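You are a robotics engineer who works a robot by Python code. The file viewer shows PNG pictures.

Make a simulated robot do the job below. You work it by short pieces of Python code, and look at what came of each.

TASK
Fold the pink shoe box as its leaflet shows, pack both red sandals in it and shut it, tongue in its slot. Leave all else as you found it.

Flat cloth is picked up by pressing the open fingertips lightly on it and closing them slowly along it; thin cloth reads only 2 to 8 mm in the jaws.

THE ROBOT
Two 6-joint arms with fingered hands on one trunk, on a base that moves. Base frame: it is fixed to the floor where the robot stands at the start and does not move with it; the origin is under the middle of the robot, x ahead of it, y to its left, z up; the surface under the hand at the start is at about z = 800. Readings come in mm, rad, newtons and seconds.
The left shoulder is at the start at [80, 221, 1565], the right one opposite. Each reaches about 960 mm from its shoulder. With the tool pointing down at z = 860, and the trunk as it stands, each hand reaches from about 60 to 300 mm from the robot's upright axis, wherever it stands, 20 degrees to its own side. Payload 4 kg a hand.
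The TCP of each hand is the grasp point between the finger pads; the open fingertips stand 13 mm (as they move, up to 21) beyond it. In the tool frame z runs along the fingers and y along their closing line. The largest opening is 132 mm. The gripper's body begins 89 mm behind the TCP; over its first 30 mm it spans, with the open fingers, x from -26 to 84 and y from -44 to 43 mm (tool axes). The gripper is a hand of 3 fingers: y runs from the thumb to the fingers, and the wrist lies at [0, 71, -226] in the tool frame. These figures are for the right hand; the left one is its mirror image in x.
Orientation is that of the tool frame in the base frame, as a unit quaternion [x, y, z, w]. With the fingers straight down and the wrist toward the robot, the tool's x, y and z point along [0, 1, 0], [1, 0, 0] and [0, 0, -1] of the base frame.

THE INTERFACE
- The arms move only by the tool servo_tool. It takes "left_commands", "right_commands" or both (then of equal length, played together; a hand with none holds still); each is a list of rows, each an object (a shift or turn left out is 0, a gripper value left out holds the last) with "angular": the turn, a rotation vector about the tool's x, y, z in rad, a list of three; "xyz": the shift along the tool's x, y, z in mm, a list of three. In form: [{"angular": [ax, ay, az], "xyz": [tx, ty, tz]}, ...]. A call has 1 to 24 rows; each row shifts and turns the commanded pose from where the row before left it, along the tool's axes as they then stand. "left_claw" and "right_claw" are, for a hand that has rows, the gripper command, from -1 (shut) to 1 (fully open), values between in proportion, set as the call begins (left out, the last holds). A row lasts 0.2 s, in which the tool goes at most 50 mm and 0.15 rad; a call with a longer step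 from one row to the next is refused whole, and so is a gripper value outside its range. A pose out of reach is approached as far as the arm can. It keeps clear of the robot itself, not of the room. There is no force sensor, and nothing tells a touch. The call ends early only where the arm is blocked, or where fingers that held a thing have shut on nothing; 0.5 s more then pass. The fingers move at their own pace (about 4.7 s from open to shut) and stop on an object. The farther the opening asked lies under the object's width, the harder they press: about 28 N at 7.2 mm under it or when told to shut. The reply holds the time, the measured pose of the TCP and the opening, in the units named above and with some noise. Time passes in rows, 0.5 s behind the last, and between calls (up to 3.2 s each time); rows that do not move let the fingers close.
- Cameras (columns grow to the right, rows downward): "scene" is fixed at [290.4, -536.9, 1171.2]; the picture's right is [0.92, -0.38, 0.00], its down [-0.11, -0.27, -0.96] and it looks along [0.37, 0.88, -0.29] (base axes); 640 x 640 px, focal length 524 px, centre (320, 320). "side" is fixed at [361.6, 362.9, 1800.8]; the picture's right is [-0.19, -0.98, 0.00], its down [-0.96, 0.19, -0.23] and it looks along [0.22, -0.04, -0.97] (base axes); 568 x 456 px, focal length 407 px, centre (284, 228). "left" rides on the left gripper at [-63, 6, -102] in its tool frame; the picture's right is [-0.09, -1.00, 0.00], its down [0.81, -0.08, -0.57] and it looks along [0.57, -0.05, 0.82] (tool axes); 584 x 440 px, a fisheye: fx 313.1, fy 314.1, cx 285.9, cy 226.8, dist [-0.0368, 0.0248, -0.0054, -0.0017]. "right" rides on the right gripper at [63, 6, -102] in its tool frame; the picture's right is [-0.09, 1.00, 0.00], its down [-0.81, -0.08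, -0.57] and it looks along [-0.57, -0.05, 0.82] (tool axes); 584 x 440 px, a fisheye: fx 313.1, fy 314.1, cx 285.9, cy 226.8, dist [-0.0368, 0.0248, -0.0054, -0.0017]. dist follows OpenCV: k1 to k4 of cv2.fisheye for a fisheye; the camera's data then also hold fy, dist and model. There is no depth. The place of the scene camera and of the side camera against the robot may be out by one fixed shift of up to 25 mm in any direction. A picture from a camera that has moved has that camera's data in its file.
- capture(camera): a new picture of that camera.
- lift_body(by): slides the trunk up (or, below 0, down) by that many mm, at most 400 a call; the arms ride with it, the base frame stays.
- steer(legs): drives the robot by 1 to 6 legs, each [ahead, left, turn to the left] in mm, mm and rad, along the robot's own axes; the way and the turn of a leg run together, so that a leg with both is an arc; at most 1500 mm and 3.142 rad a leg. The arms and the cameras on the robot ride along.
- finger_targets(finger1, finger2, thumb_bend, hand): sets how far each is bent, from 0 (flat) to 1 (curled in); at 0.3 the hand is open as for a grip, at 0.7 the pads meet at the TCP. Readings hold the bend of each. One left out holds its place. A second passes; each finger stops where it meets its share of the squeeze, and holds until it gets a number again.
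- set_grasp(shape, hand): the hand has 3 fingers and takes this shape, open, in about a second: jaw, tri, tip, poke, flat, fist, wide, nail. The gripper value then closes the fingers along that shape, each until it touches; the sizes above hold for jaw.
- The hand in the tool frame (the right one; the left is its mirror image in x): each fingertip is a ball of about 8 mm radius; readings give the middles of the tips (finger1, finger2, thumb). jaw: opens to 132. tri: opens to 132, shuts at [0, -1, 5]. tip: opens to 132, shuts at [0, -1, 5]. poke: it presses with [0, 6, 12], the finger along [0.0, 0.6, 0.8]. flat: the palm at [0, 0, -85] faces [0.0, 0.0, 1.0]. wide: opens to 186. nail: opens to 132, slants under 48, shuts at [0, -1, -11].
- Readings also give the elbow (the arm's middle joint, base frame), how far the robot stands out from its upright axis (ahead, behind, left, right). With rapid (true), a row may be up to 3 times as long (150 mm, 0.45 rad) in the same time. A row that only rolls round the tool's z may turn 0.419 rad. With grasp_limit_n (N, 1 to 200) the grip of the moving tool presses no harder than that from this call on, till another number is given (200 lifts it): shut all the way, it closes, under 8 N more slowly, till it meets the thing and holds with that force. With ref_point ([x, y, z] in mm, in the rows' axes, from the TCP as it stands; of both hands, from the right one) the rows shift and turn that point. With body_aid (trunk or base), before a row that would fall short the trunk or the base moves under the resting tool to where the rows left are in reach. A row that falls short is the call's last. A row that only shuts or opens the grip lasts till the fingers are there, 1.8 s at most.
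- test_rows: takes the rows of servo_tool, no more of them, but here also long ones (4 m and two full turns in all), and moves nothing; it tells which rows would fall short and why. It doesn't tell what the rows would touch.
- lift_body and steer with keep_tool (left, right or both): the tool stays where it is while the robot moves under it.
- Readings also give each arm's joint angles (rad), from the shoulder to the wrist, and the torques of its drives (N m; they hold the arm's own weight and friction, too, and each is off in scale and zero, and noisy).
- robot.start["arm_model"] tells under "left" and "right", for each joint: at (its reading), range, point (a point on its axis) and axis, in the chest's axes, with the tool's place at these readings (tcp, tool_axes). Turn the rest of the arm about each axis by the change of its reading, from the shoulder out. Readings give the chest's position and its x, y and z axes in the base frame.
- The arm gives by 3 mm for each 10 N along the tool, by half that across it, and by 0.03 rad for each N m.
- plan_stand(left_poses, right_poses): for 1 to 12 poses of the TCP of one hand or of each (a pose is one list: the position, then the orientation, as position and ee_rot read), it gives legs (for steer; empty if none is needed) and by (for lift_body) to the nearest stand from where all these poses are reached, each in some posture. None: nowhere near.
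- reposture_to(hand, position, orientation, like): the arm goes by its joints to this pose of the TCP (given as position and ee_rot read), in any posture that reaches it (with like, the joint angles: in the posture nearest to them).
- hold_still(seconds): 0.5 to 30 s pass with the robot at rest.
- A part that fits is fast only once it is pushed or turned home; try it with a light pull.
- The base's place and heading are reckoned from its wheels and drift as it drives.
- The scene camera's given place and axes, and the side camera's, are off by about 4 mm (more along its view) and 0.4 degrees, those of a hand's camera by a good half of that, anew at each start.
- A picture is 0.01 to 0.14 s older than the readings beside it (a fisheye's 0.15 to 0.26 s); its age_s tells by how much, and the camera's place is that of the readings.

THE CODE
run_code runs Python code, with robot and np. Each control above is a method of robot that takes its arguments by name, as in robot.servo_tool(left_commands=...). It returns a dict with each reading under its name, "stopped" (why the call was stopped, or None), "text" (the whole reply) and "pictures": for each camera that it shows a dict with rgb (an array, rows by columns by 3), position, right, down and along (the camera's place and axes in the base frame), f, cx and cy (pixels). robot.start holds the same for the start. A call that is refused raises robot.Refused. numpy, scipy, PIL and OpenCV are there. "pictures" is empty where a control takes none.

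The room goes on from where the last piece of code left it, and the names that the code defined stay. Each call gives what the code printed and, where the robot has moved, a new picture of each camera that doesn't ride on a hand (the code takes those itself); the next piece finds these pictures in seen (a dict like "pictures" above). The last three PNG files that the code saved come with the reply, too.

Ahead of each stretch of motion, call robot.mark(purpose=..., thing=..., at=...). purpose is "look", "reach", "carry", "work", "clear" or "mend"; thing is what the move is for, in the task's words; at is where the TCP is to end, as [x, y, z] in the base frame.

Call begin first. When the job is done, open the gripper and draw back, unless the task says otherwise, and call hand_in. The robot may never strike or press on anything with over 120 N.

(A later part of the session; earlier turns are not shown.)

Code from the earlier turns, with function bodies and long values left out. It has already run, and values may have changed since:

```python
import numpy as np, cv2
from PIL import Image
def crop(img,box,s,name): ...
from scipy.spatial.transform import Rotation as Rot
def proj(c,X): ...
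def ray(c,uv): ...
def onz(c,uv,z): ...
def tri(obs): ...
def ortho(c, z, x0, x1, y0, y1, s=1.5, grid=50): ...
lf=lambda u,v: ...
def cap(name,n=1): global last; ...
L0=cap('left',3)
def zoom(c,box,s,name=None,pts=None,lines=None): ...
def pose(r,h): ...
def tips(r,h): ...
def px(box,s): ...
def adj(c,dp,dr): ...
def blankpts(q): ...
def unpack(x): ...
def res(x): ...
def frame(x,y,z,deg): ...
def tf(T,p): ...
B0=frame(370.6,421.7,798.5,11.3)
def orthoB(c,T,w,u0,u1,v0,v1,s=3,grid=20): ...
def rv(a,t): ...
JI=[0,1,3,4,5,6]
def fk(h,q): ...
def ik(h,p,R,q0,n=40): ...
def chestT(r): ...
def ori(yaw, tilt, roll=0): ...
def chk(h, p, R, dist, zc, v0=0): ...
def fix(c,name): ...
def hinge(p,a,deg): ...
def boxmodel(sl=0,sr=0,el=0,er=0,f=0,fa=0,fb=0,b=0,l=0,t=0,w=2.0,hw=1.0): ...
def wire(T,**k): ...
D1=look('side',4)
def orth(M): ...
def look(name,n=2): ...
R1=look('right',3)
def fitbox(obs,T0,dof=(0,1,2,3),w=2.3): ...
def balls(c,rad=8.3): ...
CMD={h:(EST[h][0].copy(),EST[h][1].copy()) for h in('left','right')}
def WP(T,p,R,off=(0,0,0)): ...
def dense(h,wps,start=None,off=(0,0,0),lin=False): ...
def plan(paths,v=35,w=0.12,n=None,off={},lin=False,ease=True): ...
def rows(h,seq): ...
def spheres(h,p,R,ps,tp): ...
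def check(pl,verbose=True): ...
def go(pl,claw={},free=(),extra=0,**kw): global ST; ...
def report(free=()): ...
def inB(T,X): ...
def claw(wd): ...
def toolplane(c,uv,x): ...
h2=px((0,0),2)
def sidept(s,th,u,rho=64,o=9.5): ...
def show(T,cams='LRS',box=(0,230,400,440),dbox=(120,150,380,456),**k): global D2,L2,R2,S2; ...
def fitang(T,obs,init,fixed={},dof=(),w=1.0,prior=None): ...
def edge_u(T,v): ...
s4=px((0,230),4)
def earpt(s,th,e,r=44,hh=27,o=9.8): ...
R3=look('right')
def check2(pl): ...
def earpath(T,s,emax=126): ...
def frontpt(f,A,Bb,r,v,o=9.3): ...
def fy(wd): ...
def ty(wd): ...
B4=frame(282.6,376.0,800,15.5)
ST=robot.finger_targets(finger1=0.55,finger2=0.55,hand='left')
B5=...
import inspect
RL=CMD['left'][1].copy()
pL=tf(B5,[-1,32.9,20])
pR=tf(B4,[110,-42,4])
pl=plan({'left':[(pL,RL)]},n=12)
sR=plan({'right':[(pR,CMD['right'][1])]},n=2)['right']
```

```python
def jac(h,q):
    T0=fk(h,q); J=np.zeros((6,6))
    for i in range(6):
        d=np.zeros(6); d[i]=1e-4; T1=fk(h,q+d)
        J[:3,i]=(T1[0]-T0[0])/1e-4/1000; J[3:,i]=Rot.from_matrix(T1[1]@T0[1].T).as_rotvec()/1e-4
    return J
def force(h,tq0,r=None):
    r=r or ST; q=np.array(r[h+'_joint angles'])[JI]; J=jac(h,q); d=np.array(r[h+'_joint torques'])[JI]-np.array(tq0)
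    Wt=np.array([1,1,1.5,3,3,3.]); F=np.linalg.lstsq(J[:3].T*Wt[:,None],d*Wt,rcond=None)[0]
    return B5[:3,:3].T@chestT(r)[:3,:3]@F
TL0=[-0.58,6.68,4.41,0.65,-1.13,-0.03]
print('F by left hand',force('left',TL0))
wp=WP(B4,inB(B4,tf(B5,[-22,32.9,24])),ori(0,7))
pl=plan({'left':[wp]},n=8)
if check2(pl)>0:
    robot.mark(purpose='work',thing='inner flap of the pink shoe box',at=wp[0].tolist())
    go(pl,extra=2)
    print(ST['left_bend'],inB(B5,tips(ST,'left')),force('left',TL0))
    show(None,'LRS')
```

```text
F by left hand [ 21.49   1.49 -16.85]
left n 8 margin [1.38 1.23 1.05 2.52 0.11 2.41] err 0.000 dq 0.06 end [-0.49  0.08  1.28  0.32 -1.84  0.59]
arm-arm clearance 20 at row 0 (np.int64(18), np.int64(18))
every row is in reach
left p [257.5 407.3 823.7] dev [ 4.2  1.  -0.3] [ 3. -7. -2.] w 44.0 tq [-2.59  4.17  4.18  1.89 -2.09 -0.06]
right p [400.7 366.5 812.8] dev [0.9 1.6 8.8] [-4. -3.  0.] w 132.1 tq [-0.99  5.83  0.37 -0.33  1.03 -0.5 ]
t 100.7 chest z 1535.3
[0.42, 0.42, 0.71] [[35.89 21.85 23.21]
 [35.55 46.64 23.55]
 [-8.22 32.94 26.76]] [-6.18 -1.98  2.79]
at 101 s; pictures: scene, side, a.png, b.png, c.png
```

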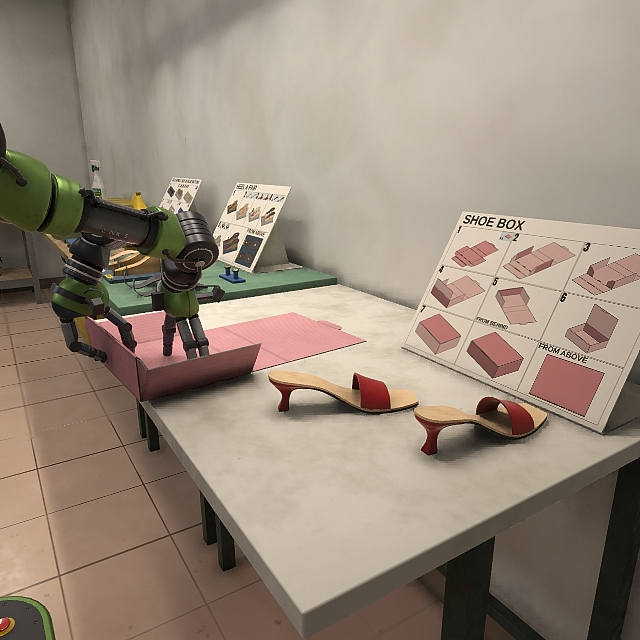

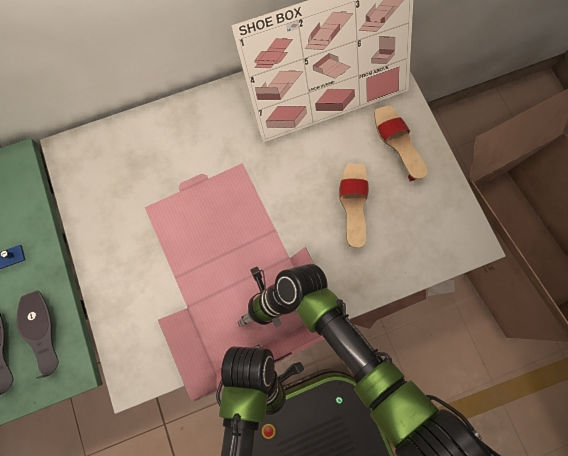

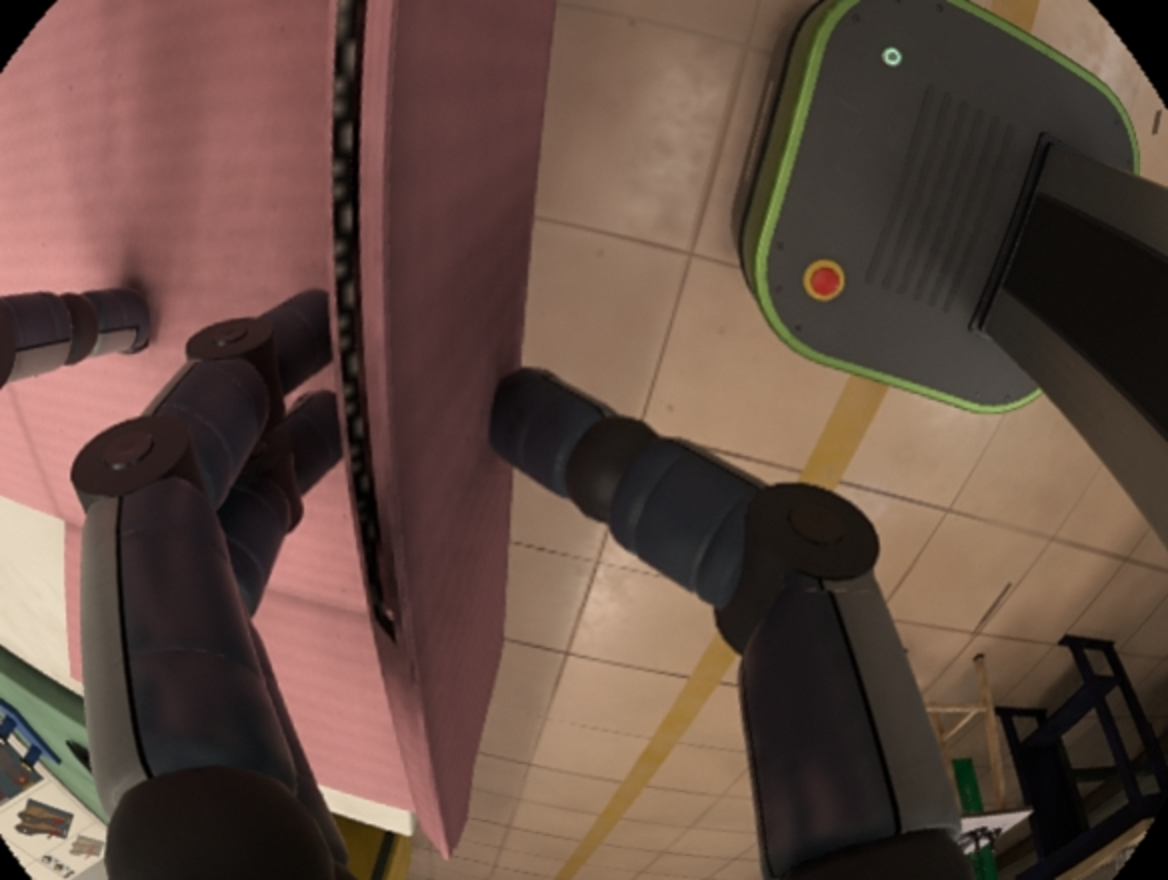

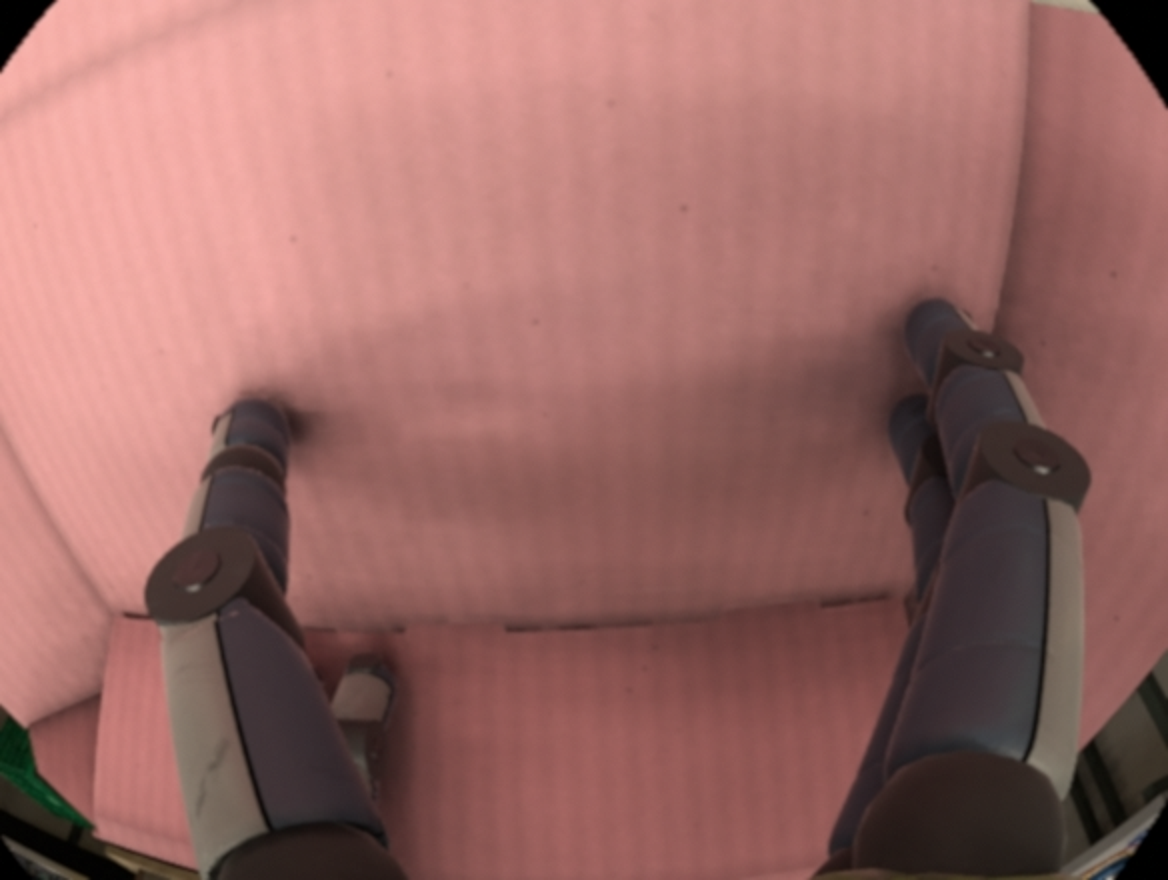

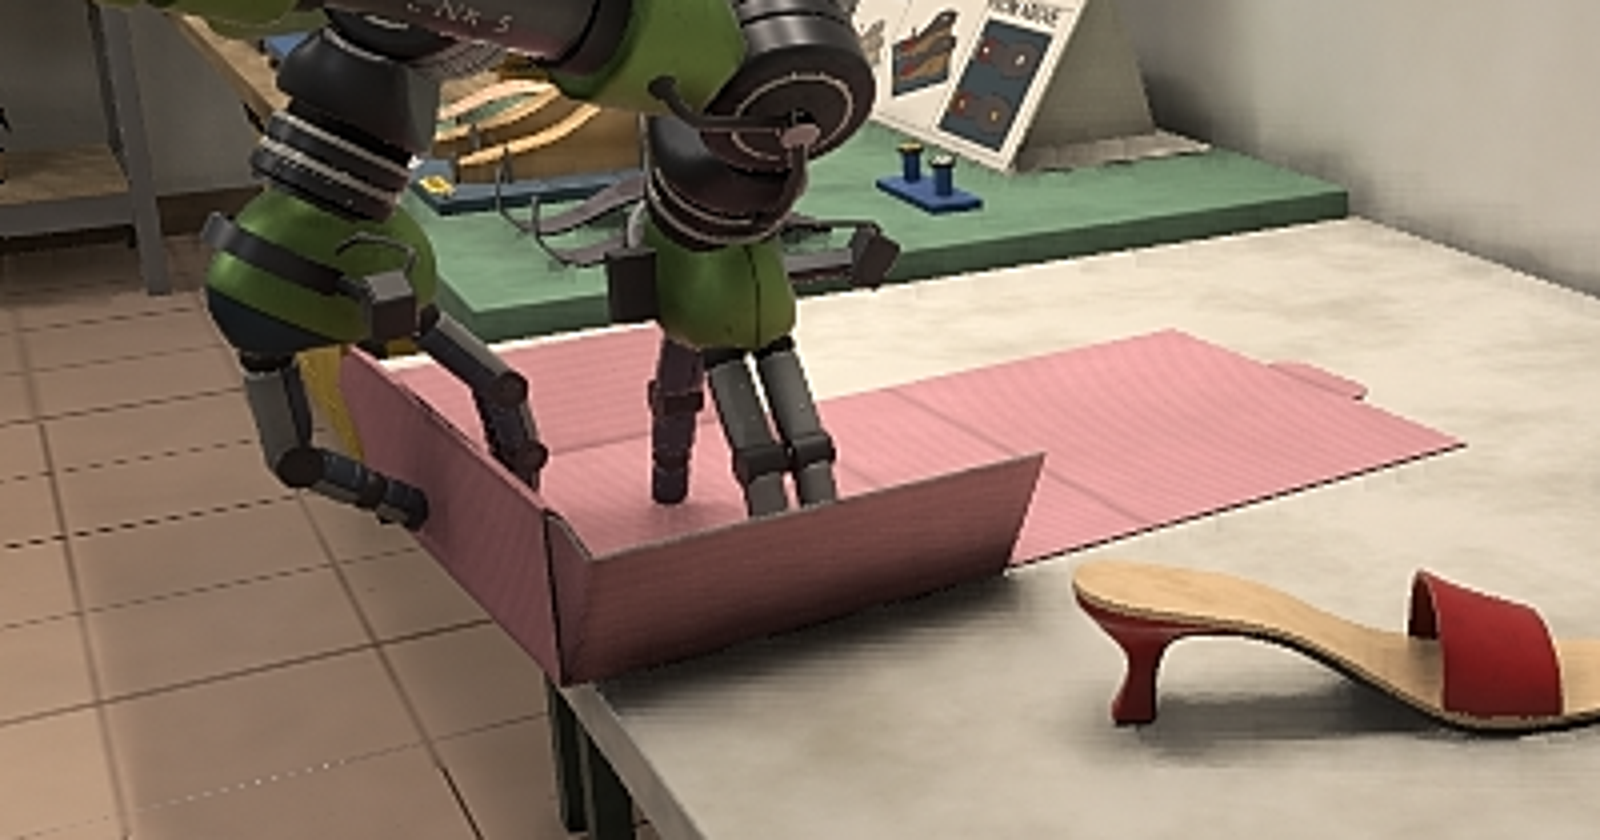

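```python
R2=look('right',4); S2=look('scene',6); D2=look('side',6)
zoom(R2,(0,270,130,440),7,'a.png',None,None)
zoom(S2,(120,340,180,410),14,'b.png',None,None)
zoom(D2,(145,300,235,410),9,'c.png',None,None)
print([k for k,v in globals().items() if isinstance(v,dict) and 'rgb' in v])
```

```text
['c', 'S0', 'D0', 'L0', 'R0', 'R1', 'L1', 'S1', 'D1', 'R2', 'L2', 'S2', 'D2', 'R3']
at 101 s; pictures: a.png, b.png, c.png
```

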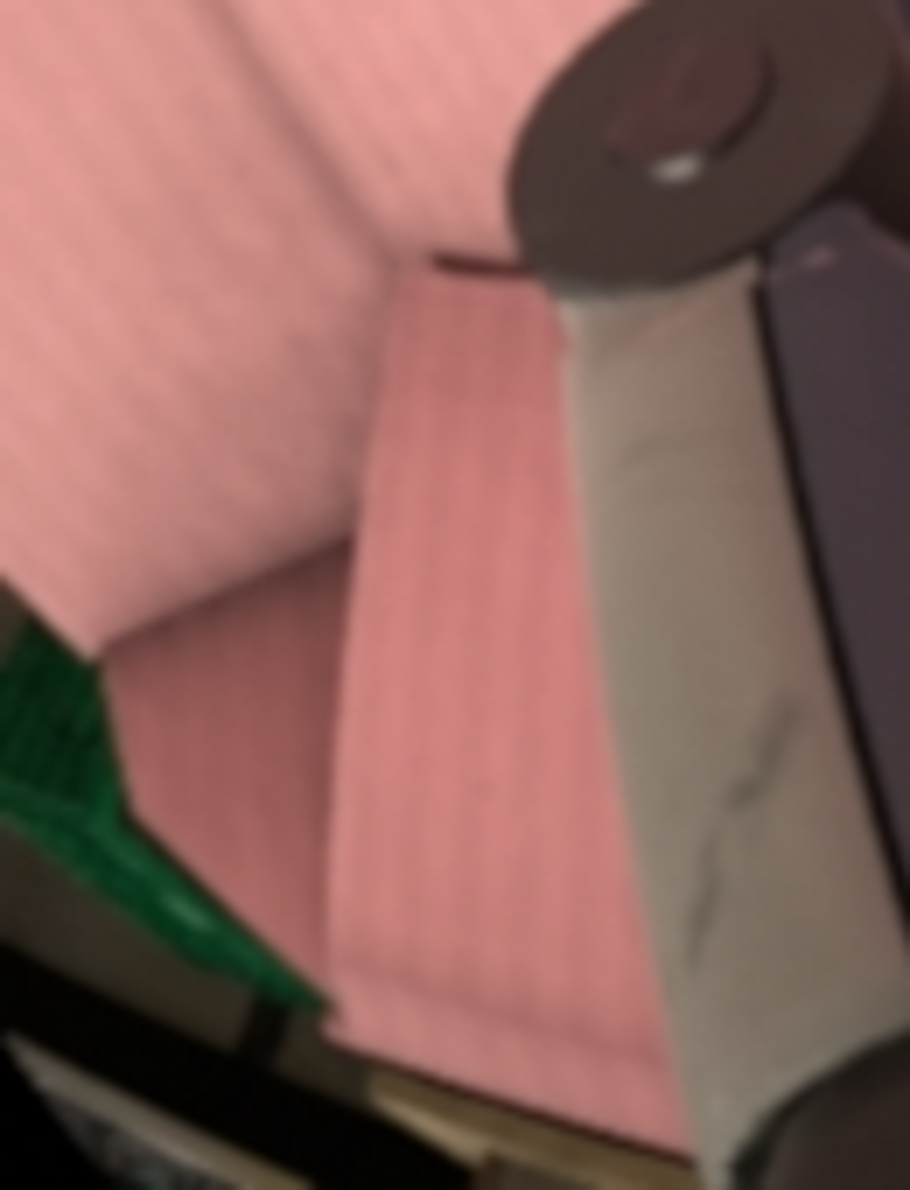

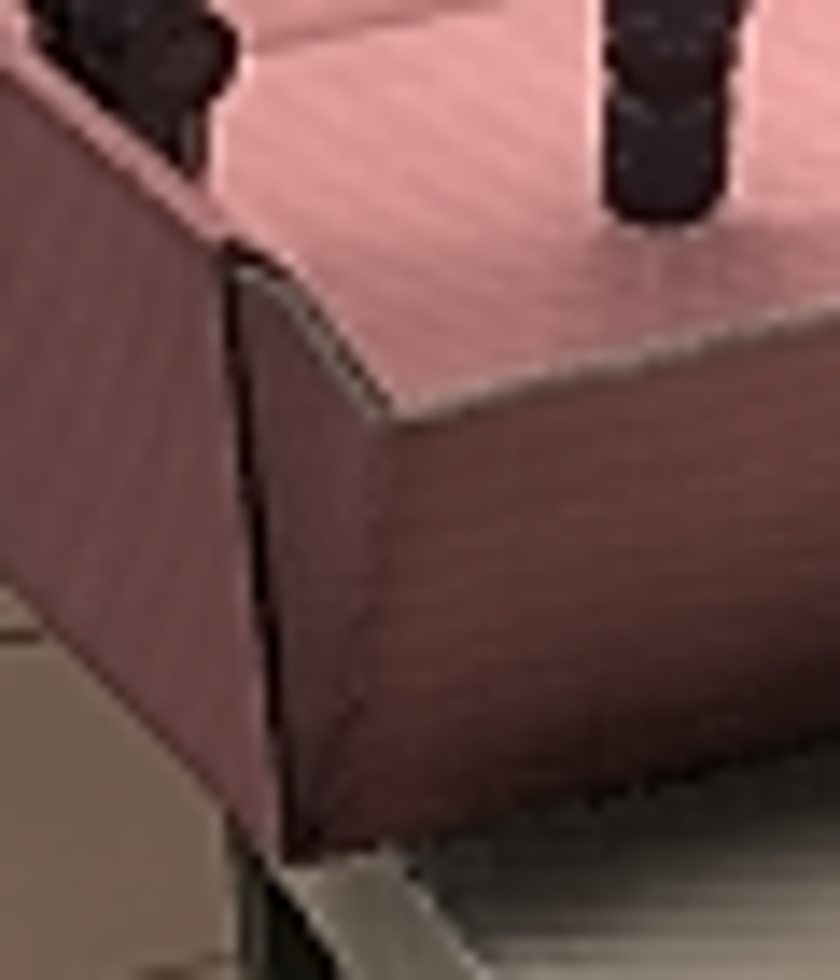

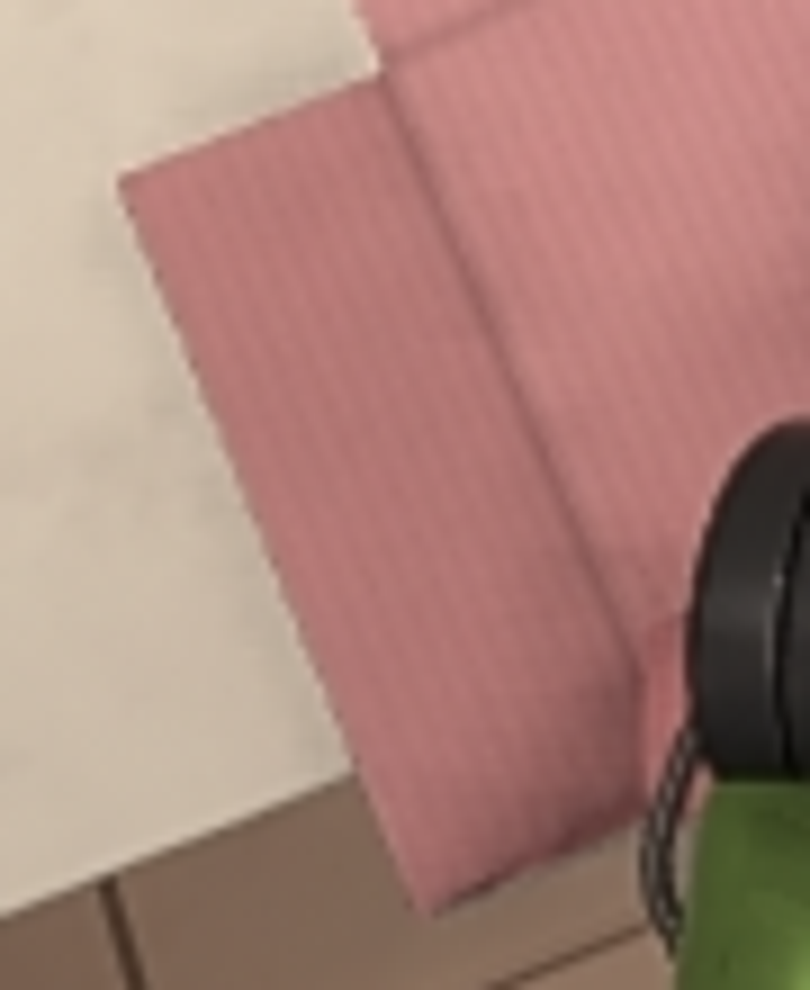

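```python
pr=px((0,270,130,440),7); ps=px((120,340,180,410),14); pd=px((145,300,235,410),9)
obs=[(R2,'sideL',3,pr(95,660)),(R2,'earL',2,pr(130,815)),(R2,'front',2,pr(325,1030)),(R2,'inner',2,pr(400,255)),
     (S2,'sideR',3,ps(400,412)),(S2,'front',3,ps(228,245)),(S2,'base',0,ps(295,858)),(S2,'earR',2,ps(245,270)),
     (D2,'sideL',2,pd(118,180)),(D2,'sideL',3,pd(430,918)),(D2,'sideL',1,pd(383,70)),
     (S2,'sideR',2,s4(1044,454)),(S2,'lid',3,s4(1464,443)),(S2,'lid',2,s4(1172,329)),(S2,'front',2,s4(346,346)),(R2,'sideR',1,h2(1030,3))]
k5,B6=fitang(B5,obs,dict(sl=33,sr=60,el=95,er=95,f=92,fb=36),dict(fa=117),dof=(0,1,3))
W=wire(B6,fa=117,w=1,**k5)
zoom(R2,(0,270,130,440),7,'a.png',None,W)
zoom(S2,(120,340,180,410),14,'b.png',None,W)
zoom(S2,(395,200,640,440),6,'c.png',None,None)
```

```text
{'sl': 34.4, 'sr': 60.7, 'el': 96.6, 'er': 81.4, 'f': 90.9, 'fb': 34.8, 'fa': 117.0} [284.62 380.39 800.    14.4 ] res [-0.3 -0.1  0.2 -0.2  1.2 -0.8 -0.4  1.8 -0.4  0.   0.7 -0.3  0.   0.5  0.3  1.2  0.9 -0.5 -0.   0.1  0.9  0.2  0.3 -0.7  1.3  0.2  0.8  0.2  2.5  0.4 -5.5
  0.3]
Traceback (most recent call last):
  File "code66", line 7, in <module>
    W=wire(B6,fa=117,w=1,**k5)
TypeError: wire() got multiple values for keyword argument 'fa'
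at 101 s; pictures: none, as the robot has not moved
```

```python
W=wire(B6,w=1,**k5)
zoom(R2,(0,270,130,440),7,'a.png',None,W)
zoom(D2,(225,0,420,145),7,'b.png',None,None)
zoom(S2,(395,200,640,440),6,'c.png',None,None)
```

```text
at 101 s; pictures: a.png, b.png, c.png
```

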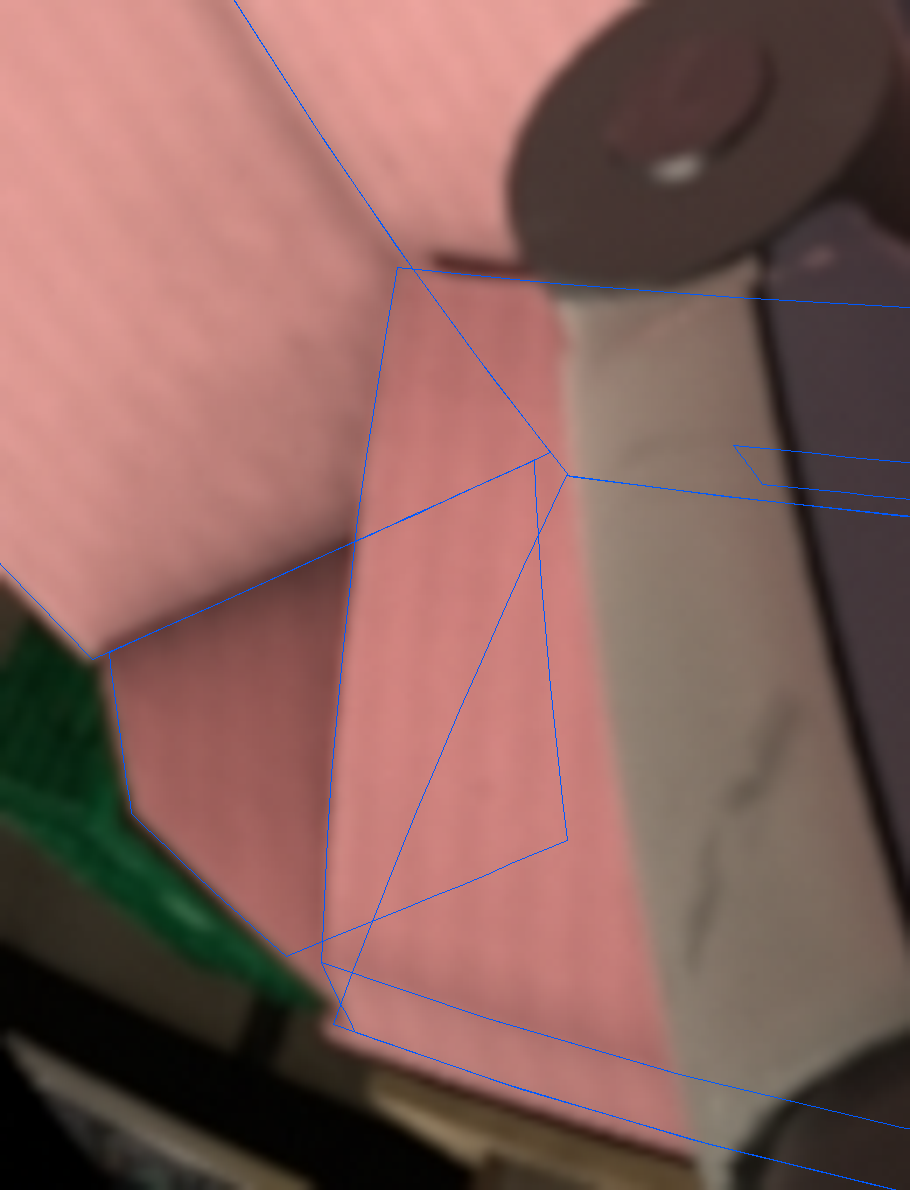

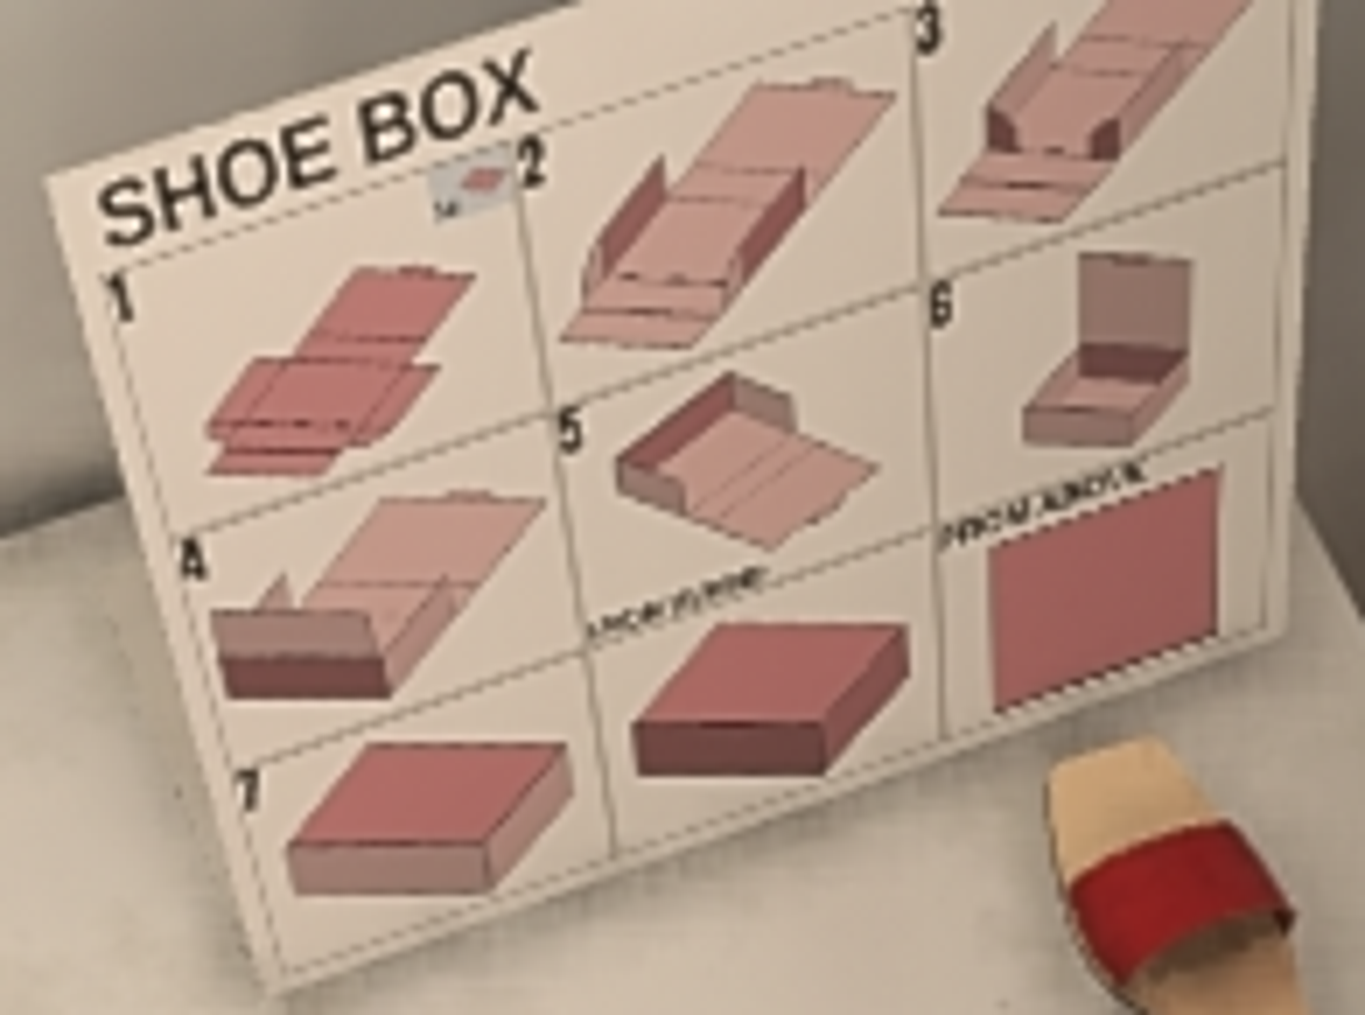

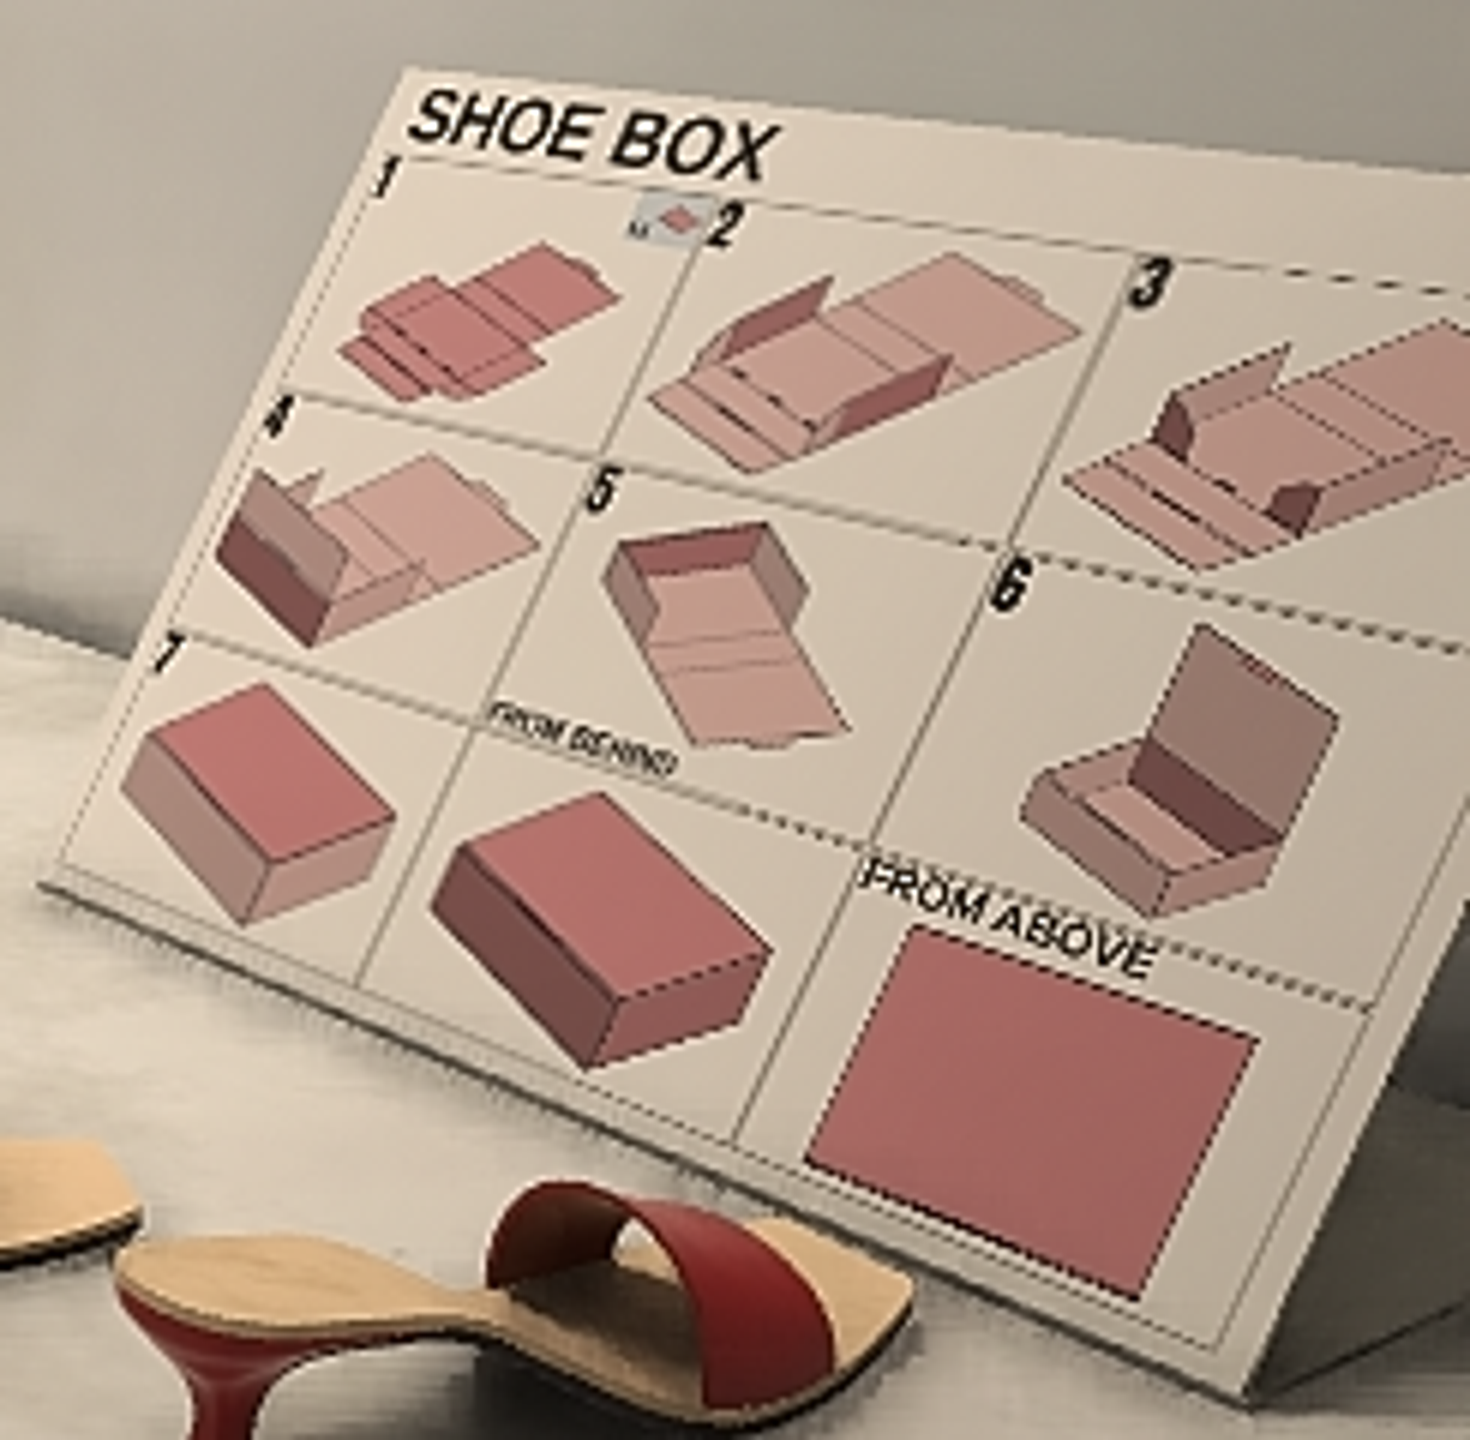

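```python
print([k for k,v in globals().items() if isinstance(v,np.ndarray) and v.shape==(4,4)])
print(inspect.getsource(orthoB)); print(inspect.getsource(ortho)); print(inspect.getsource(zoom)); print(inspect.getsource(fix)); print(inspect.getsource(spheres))
for n in ['S0','D0','L0','R0','L1','R1','S1','D1','R3']: print(n,np.round(globals()[n]['position']),np.round(globals()[n]['along'],2))
for n in [k for k,v in globals().items() if isinstance(v,np.ndarray) and v.shape==(4,4)]:
    T=globals()[n]; print(n,T[:3,3],np.degrees(np.arctan2(T[1,0],T[0,0])).round(1))
```

```text
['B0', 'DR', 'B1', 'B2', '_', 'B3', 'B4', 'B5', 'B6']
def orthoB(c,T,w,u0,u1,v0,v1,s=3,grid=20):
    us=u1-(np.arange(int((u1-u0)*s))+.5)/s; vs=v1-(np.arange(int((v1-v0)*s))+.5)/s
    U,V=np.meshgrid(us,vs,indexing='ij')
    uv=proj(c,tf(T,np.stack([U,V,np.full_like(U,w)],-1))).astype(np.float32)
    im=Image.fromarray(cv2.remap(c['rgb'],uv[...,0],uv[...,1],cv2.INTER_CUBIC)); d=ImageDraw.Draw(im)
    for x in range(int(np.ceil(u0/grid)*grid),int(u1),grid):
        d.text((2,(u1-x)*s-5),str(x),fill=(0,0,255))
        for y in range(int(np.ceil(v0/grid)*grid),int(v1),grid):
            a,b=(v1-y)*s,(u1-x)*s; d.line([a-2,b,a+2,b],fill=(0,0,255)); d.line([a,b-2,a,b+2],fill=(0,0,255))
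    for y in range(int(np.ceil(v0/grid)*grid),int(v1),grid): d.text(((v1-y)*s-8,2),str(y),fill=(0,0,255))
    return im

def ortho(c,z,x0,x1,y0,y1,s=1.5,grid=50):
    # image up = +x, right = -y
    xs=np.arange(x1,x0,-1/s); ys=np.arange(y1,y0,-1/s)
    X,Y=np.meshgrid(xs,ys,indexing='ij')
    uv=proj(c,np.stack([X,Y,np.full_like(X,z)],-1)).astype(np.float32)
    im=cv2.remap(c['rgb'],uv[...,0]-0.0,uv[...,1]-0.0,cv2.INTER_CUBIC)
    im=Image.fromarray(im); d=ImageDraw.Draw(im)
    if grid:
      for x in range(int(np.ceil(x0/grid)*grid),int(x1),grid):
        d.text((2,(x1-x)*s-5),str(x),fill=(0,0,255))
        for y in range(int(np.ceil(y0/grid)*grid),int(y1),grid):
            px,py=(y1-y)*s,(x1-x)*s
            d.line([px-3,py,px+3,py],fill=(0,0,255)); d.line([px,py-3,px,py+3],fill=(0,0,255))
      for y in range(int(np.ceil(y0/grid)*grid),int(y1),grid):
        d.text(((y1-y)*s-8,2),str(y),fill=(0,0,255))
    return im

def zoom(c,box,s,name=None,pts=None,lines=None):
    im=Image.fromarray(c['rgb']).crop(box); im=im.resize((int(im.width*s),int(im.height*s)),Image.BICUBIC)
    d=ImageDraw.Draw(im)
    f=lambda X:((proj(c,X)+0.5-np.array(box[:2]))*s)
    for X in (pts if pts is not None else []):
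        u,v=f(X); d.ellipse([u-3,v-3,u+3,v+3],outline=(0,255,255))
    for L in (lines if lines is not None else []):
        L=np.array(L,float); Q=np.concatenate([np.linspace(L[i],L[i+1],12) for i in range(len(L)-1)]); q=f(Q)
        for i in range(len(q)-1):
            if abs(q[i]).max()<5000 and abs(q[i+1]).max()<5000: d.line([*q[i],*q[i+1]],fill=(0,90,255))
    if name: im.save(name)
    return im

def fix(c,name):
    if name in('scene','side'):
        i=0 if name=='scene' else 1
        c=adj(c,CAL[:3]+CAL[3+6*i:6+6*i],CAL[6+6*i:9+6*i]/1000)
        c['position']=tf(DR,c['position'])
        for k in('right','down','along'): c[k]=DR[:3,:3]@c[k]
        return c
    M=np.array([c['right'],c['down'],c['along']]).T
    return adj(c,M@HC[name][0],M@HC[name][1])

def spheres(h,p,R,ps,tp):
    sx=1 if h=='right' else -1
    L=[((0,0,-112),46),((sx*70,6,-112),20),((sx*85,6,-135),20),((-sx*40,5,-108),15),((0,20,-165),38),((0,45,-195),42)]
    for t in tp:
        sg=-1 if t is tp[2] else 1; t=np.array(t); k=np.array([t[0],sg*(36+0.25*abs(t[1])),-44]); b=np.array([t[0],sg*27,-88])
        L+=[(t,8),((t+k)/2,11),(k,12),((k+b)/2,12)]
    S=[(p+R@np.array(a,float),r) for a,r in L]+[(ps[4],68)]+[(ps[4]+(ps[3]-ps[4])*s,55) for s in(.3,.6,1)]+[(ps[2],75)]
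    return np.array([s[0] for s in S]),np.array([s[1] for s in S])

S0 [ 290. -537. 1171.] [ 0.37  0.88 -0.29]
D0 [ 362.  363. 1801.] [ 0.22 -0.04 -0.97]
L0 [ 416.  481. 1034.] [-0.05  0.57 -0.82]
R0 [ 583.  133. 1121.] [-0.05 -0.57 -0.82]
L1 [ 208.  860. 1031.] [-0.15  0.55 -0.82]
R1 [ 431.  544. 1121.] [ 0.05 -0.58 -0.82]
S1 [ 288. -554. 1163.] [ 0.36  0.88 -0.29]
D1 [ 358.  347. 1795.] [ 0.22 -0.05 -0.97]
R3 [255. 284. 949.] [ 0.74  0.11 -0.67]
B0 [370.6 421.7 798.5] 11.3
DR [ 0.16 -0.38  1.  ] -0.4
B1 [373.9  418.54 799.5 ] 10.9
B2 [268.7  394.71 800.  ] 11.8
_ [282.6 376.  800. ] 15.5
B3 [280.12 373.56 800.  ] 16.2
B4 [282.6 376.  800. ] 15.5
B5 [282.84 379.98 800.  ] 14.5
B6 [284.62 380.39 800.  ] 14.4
at 101 s; pictures: none, as the robot has not moved
```

```python
ims=[]
for c_,n_ in((L0,'left'),(R1,None),(D1,None)):
    cc=fix(dict(c_),n_) if n_ else c_
    ims.append(orthoB(cc,B0,2,-170,30,90,230,s=4,grid=10))
im=Image.new('RGB',(sum(i.width for i in ims),ims[0].height))
x=0
for i in ims: im.paste(i,(x,0)); x+=i.width
im.save('a.png')
ims=[orthoB(cc,B0,2,-170,30,-230,-60,s=4,grid=10) for cc in(R1,D1)]
im=Image.new('RGB',(sum(i.width for i in ims),ims[0].height)); x=0
for i in ims: im.paste(i,(x,0)); x+=i.width
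im.save('b.png')
zoom(R3,(0,0,584,440),2,'c.png')
```

```text
at 101 s; pictures: a.png, b.png, c.png
```

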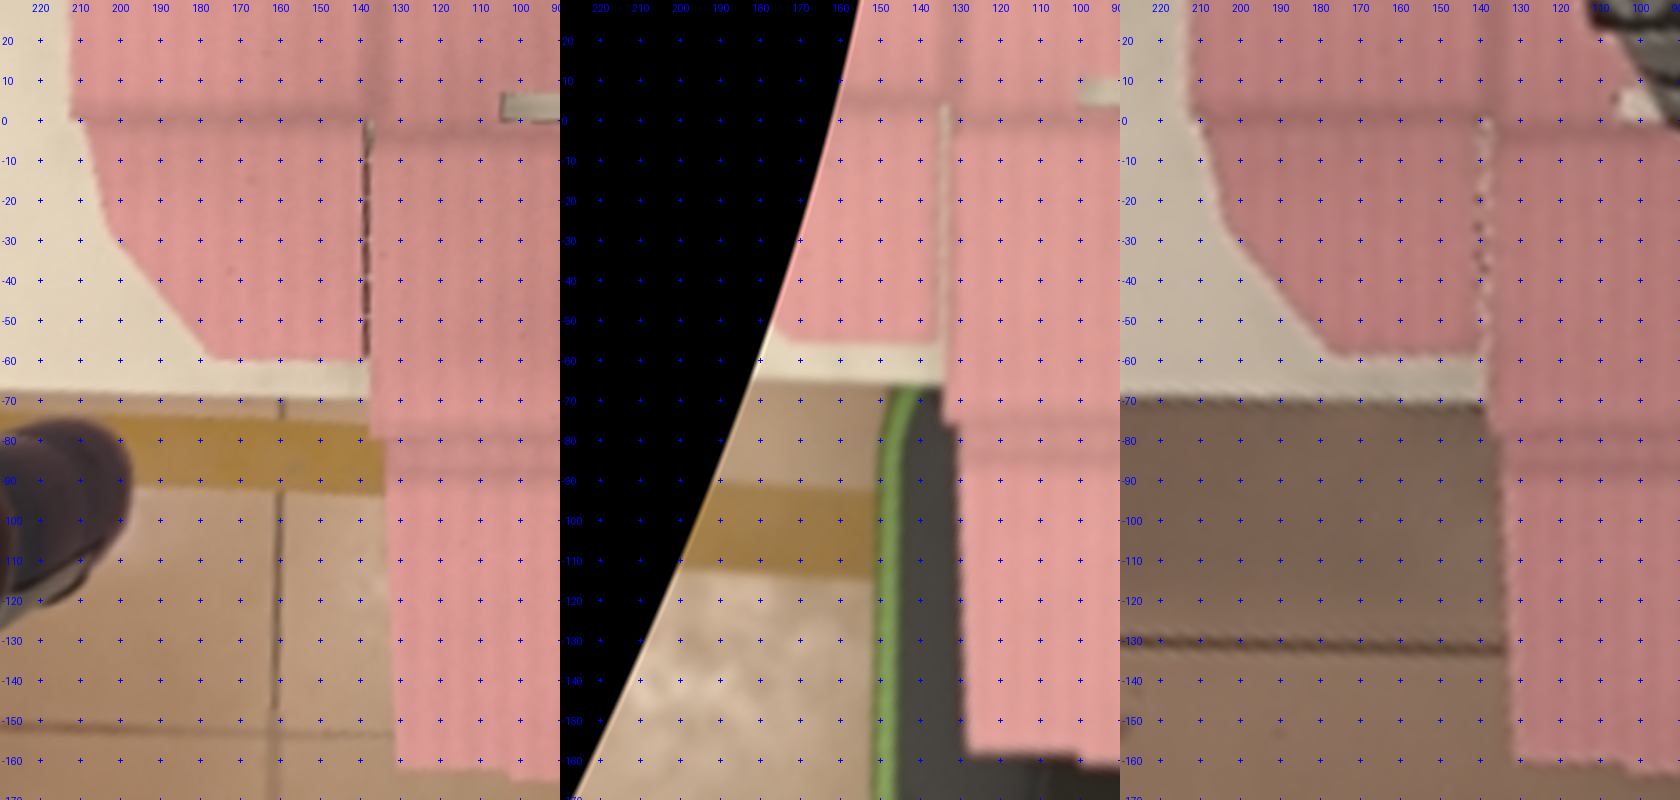

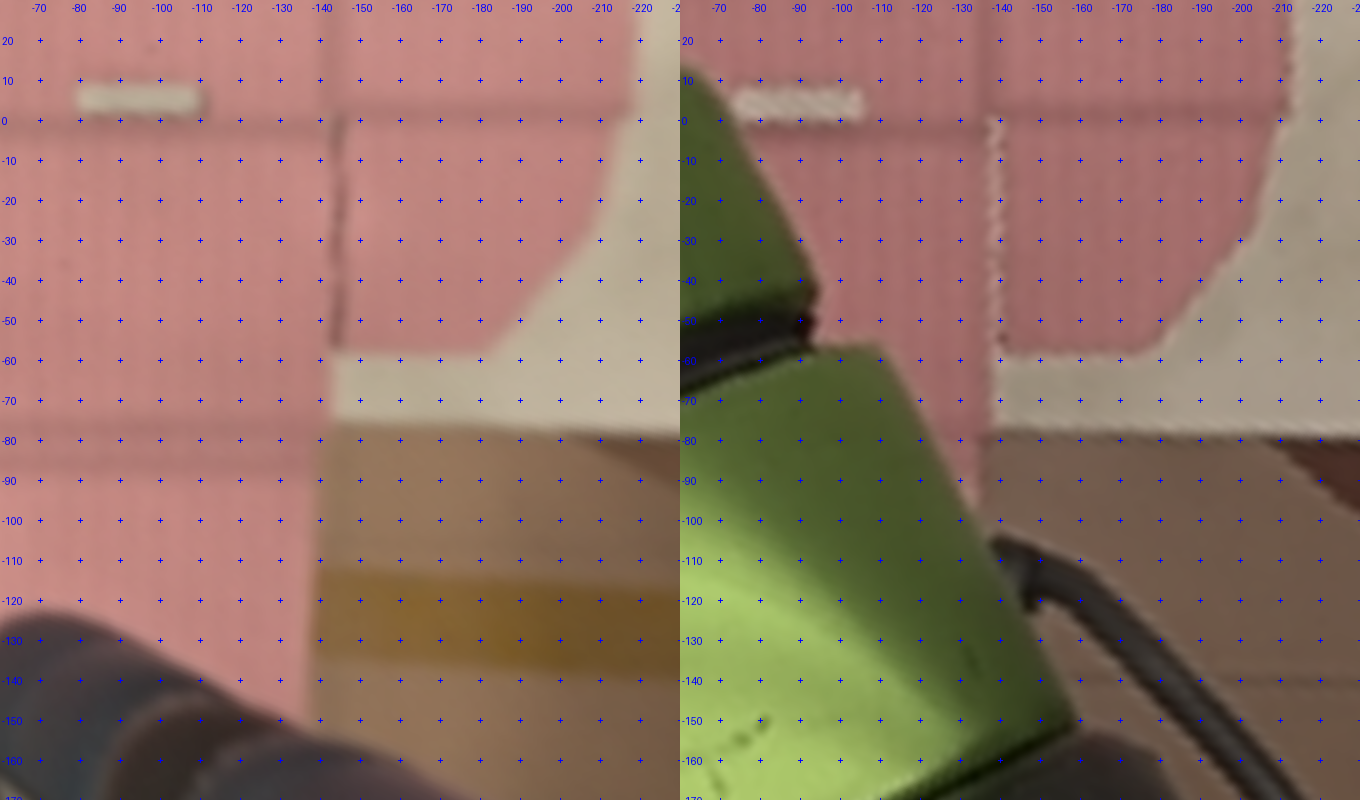

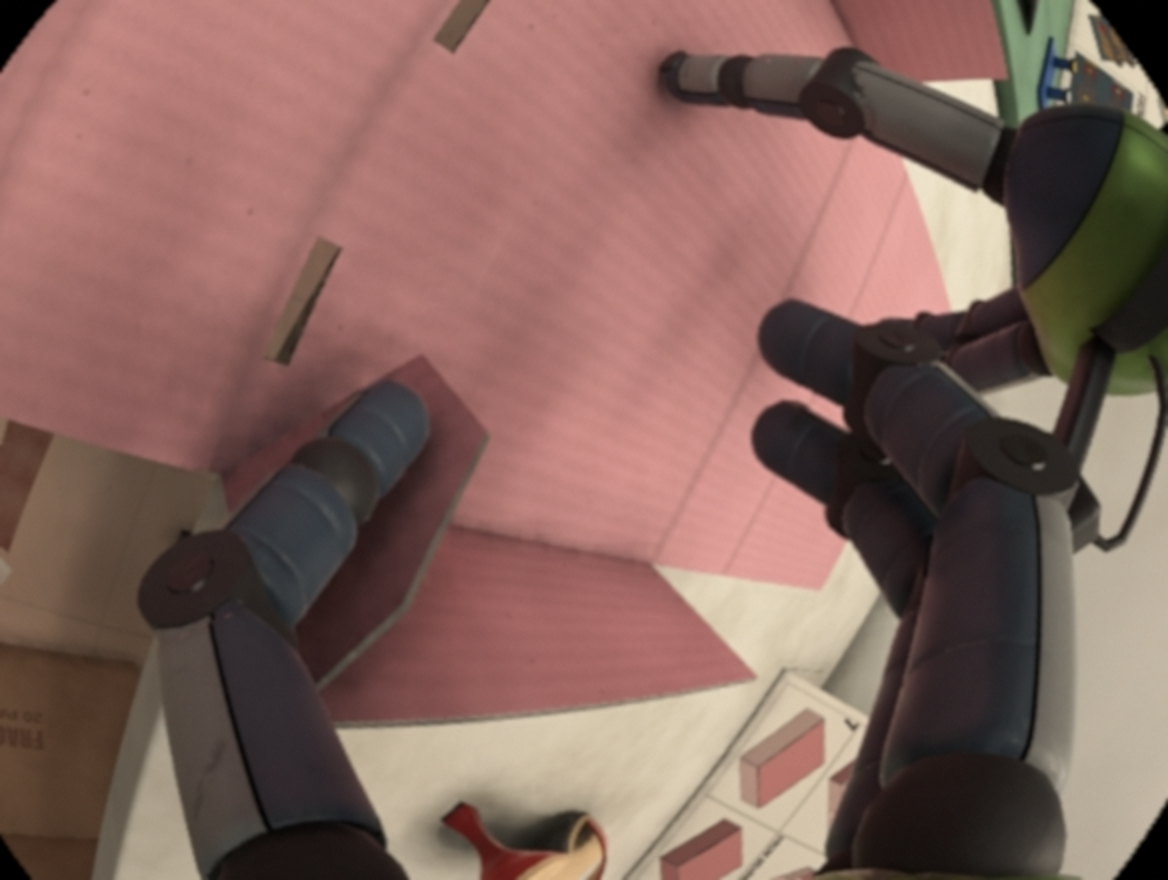

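```python
FO=(0,57.5,5)
print(inB(B6,CMD['left'][0]+CMD['left'][1]@np.array(FO)))
st=[(92,110,28,58,9,9),(92,100,18,60,9,13),(90,90,8,62,9,17),(88,76,-4,62,14,22)]
wps=[WP(B6,frontpt(f,A,b_,r,36,o),ori(0,t),FO) for f,A,b_,r,o,t in st]
print([frontpt(f,A,b_,r,36,o).round() for f,A,b_,r,o,t in st])
pl=plan({'left':wps},n=12,off={'left':FO})
sR=plan({'right':[(tf(B4,[110,-42,9]),CMD['right'][1])]},n=12)['right']; pl['right']=sR
if check2(pl)>5:
    robot.mark(purpose='mend',thing='inner flap and ears of the pink shoe box',at=wps[-1][0].tolist())
    go(pl,claw={'left':claw(98)},extra=1)
    print(ST['left_bend'],inB(B6,tips(ST,'left')))
    show(None,'LRS')
```

```text
[33.8  34.02 26.04]
[array([52., 36., 34.]), array([64., 36., 52.]), array([68., 36., 76.]), array([ 56.,  36., 113.])]
left n 12 margin [1.33 1.09 0.91 2.55 0.15 2.36] err 0.000 dq 0.05 end [-0.54 -0.06  1.66  0.19 -1.86  0.64]
right n 12 margin [1.61 1.47 0.82 2.11 0.82 1.55] err 0.000 dq 0.08 end [-0.25  0.32  0.89  0.75 -1.19  1.45]
arm-arm clearance 26 at row 5 (np.int64(6), np.int64(16))
every row is in reach
left p [277.3 413.7 896.1] dev [ 0.8 -1.8  0.2] [ 5.  2. -3.] w 100.1 tq [-0.45  5.76  4.88  0.18  0.02 -0.02]
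right p [401.3 365.9 814. ] dev [1.5 1.  5. ] [-2. -2. -2.] w 132.1 tq [-0.5   8.17  3.87 -0.06 -0.42  0.05]
t 103.9 chest z 1535.2
[0.39, 0.4, 0.4] [[ 57.8   21.81 113.08]
 [ 56.91  45.92 112.39]
 [-51.68  34.19  71.08]]
at 104 s; pictures: scene, side, a.png, b.png, c.png
```

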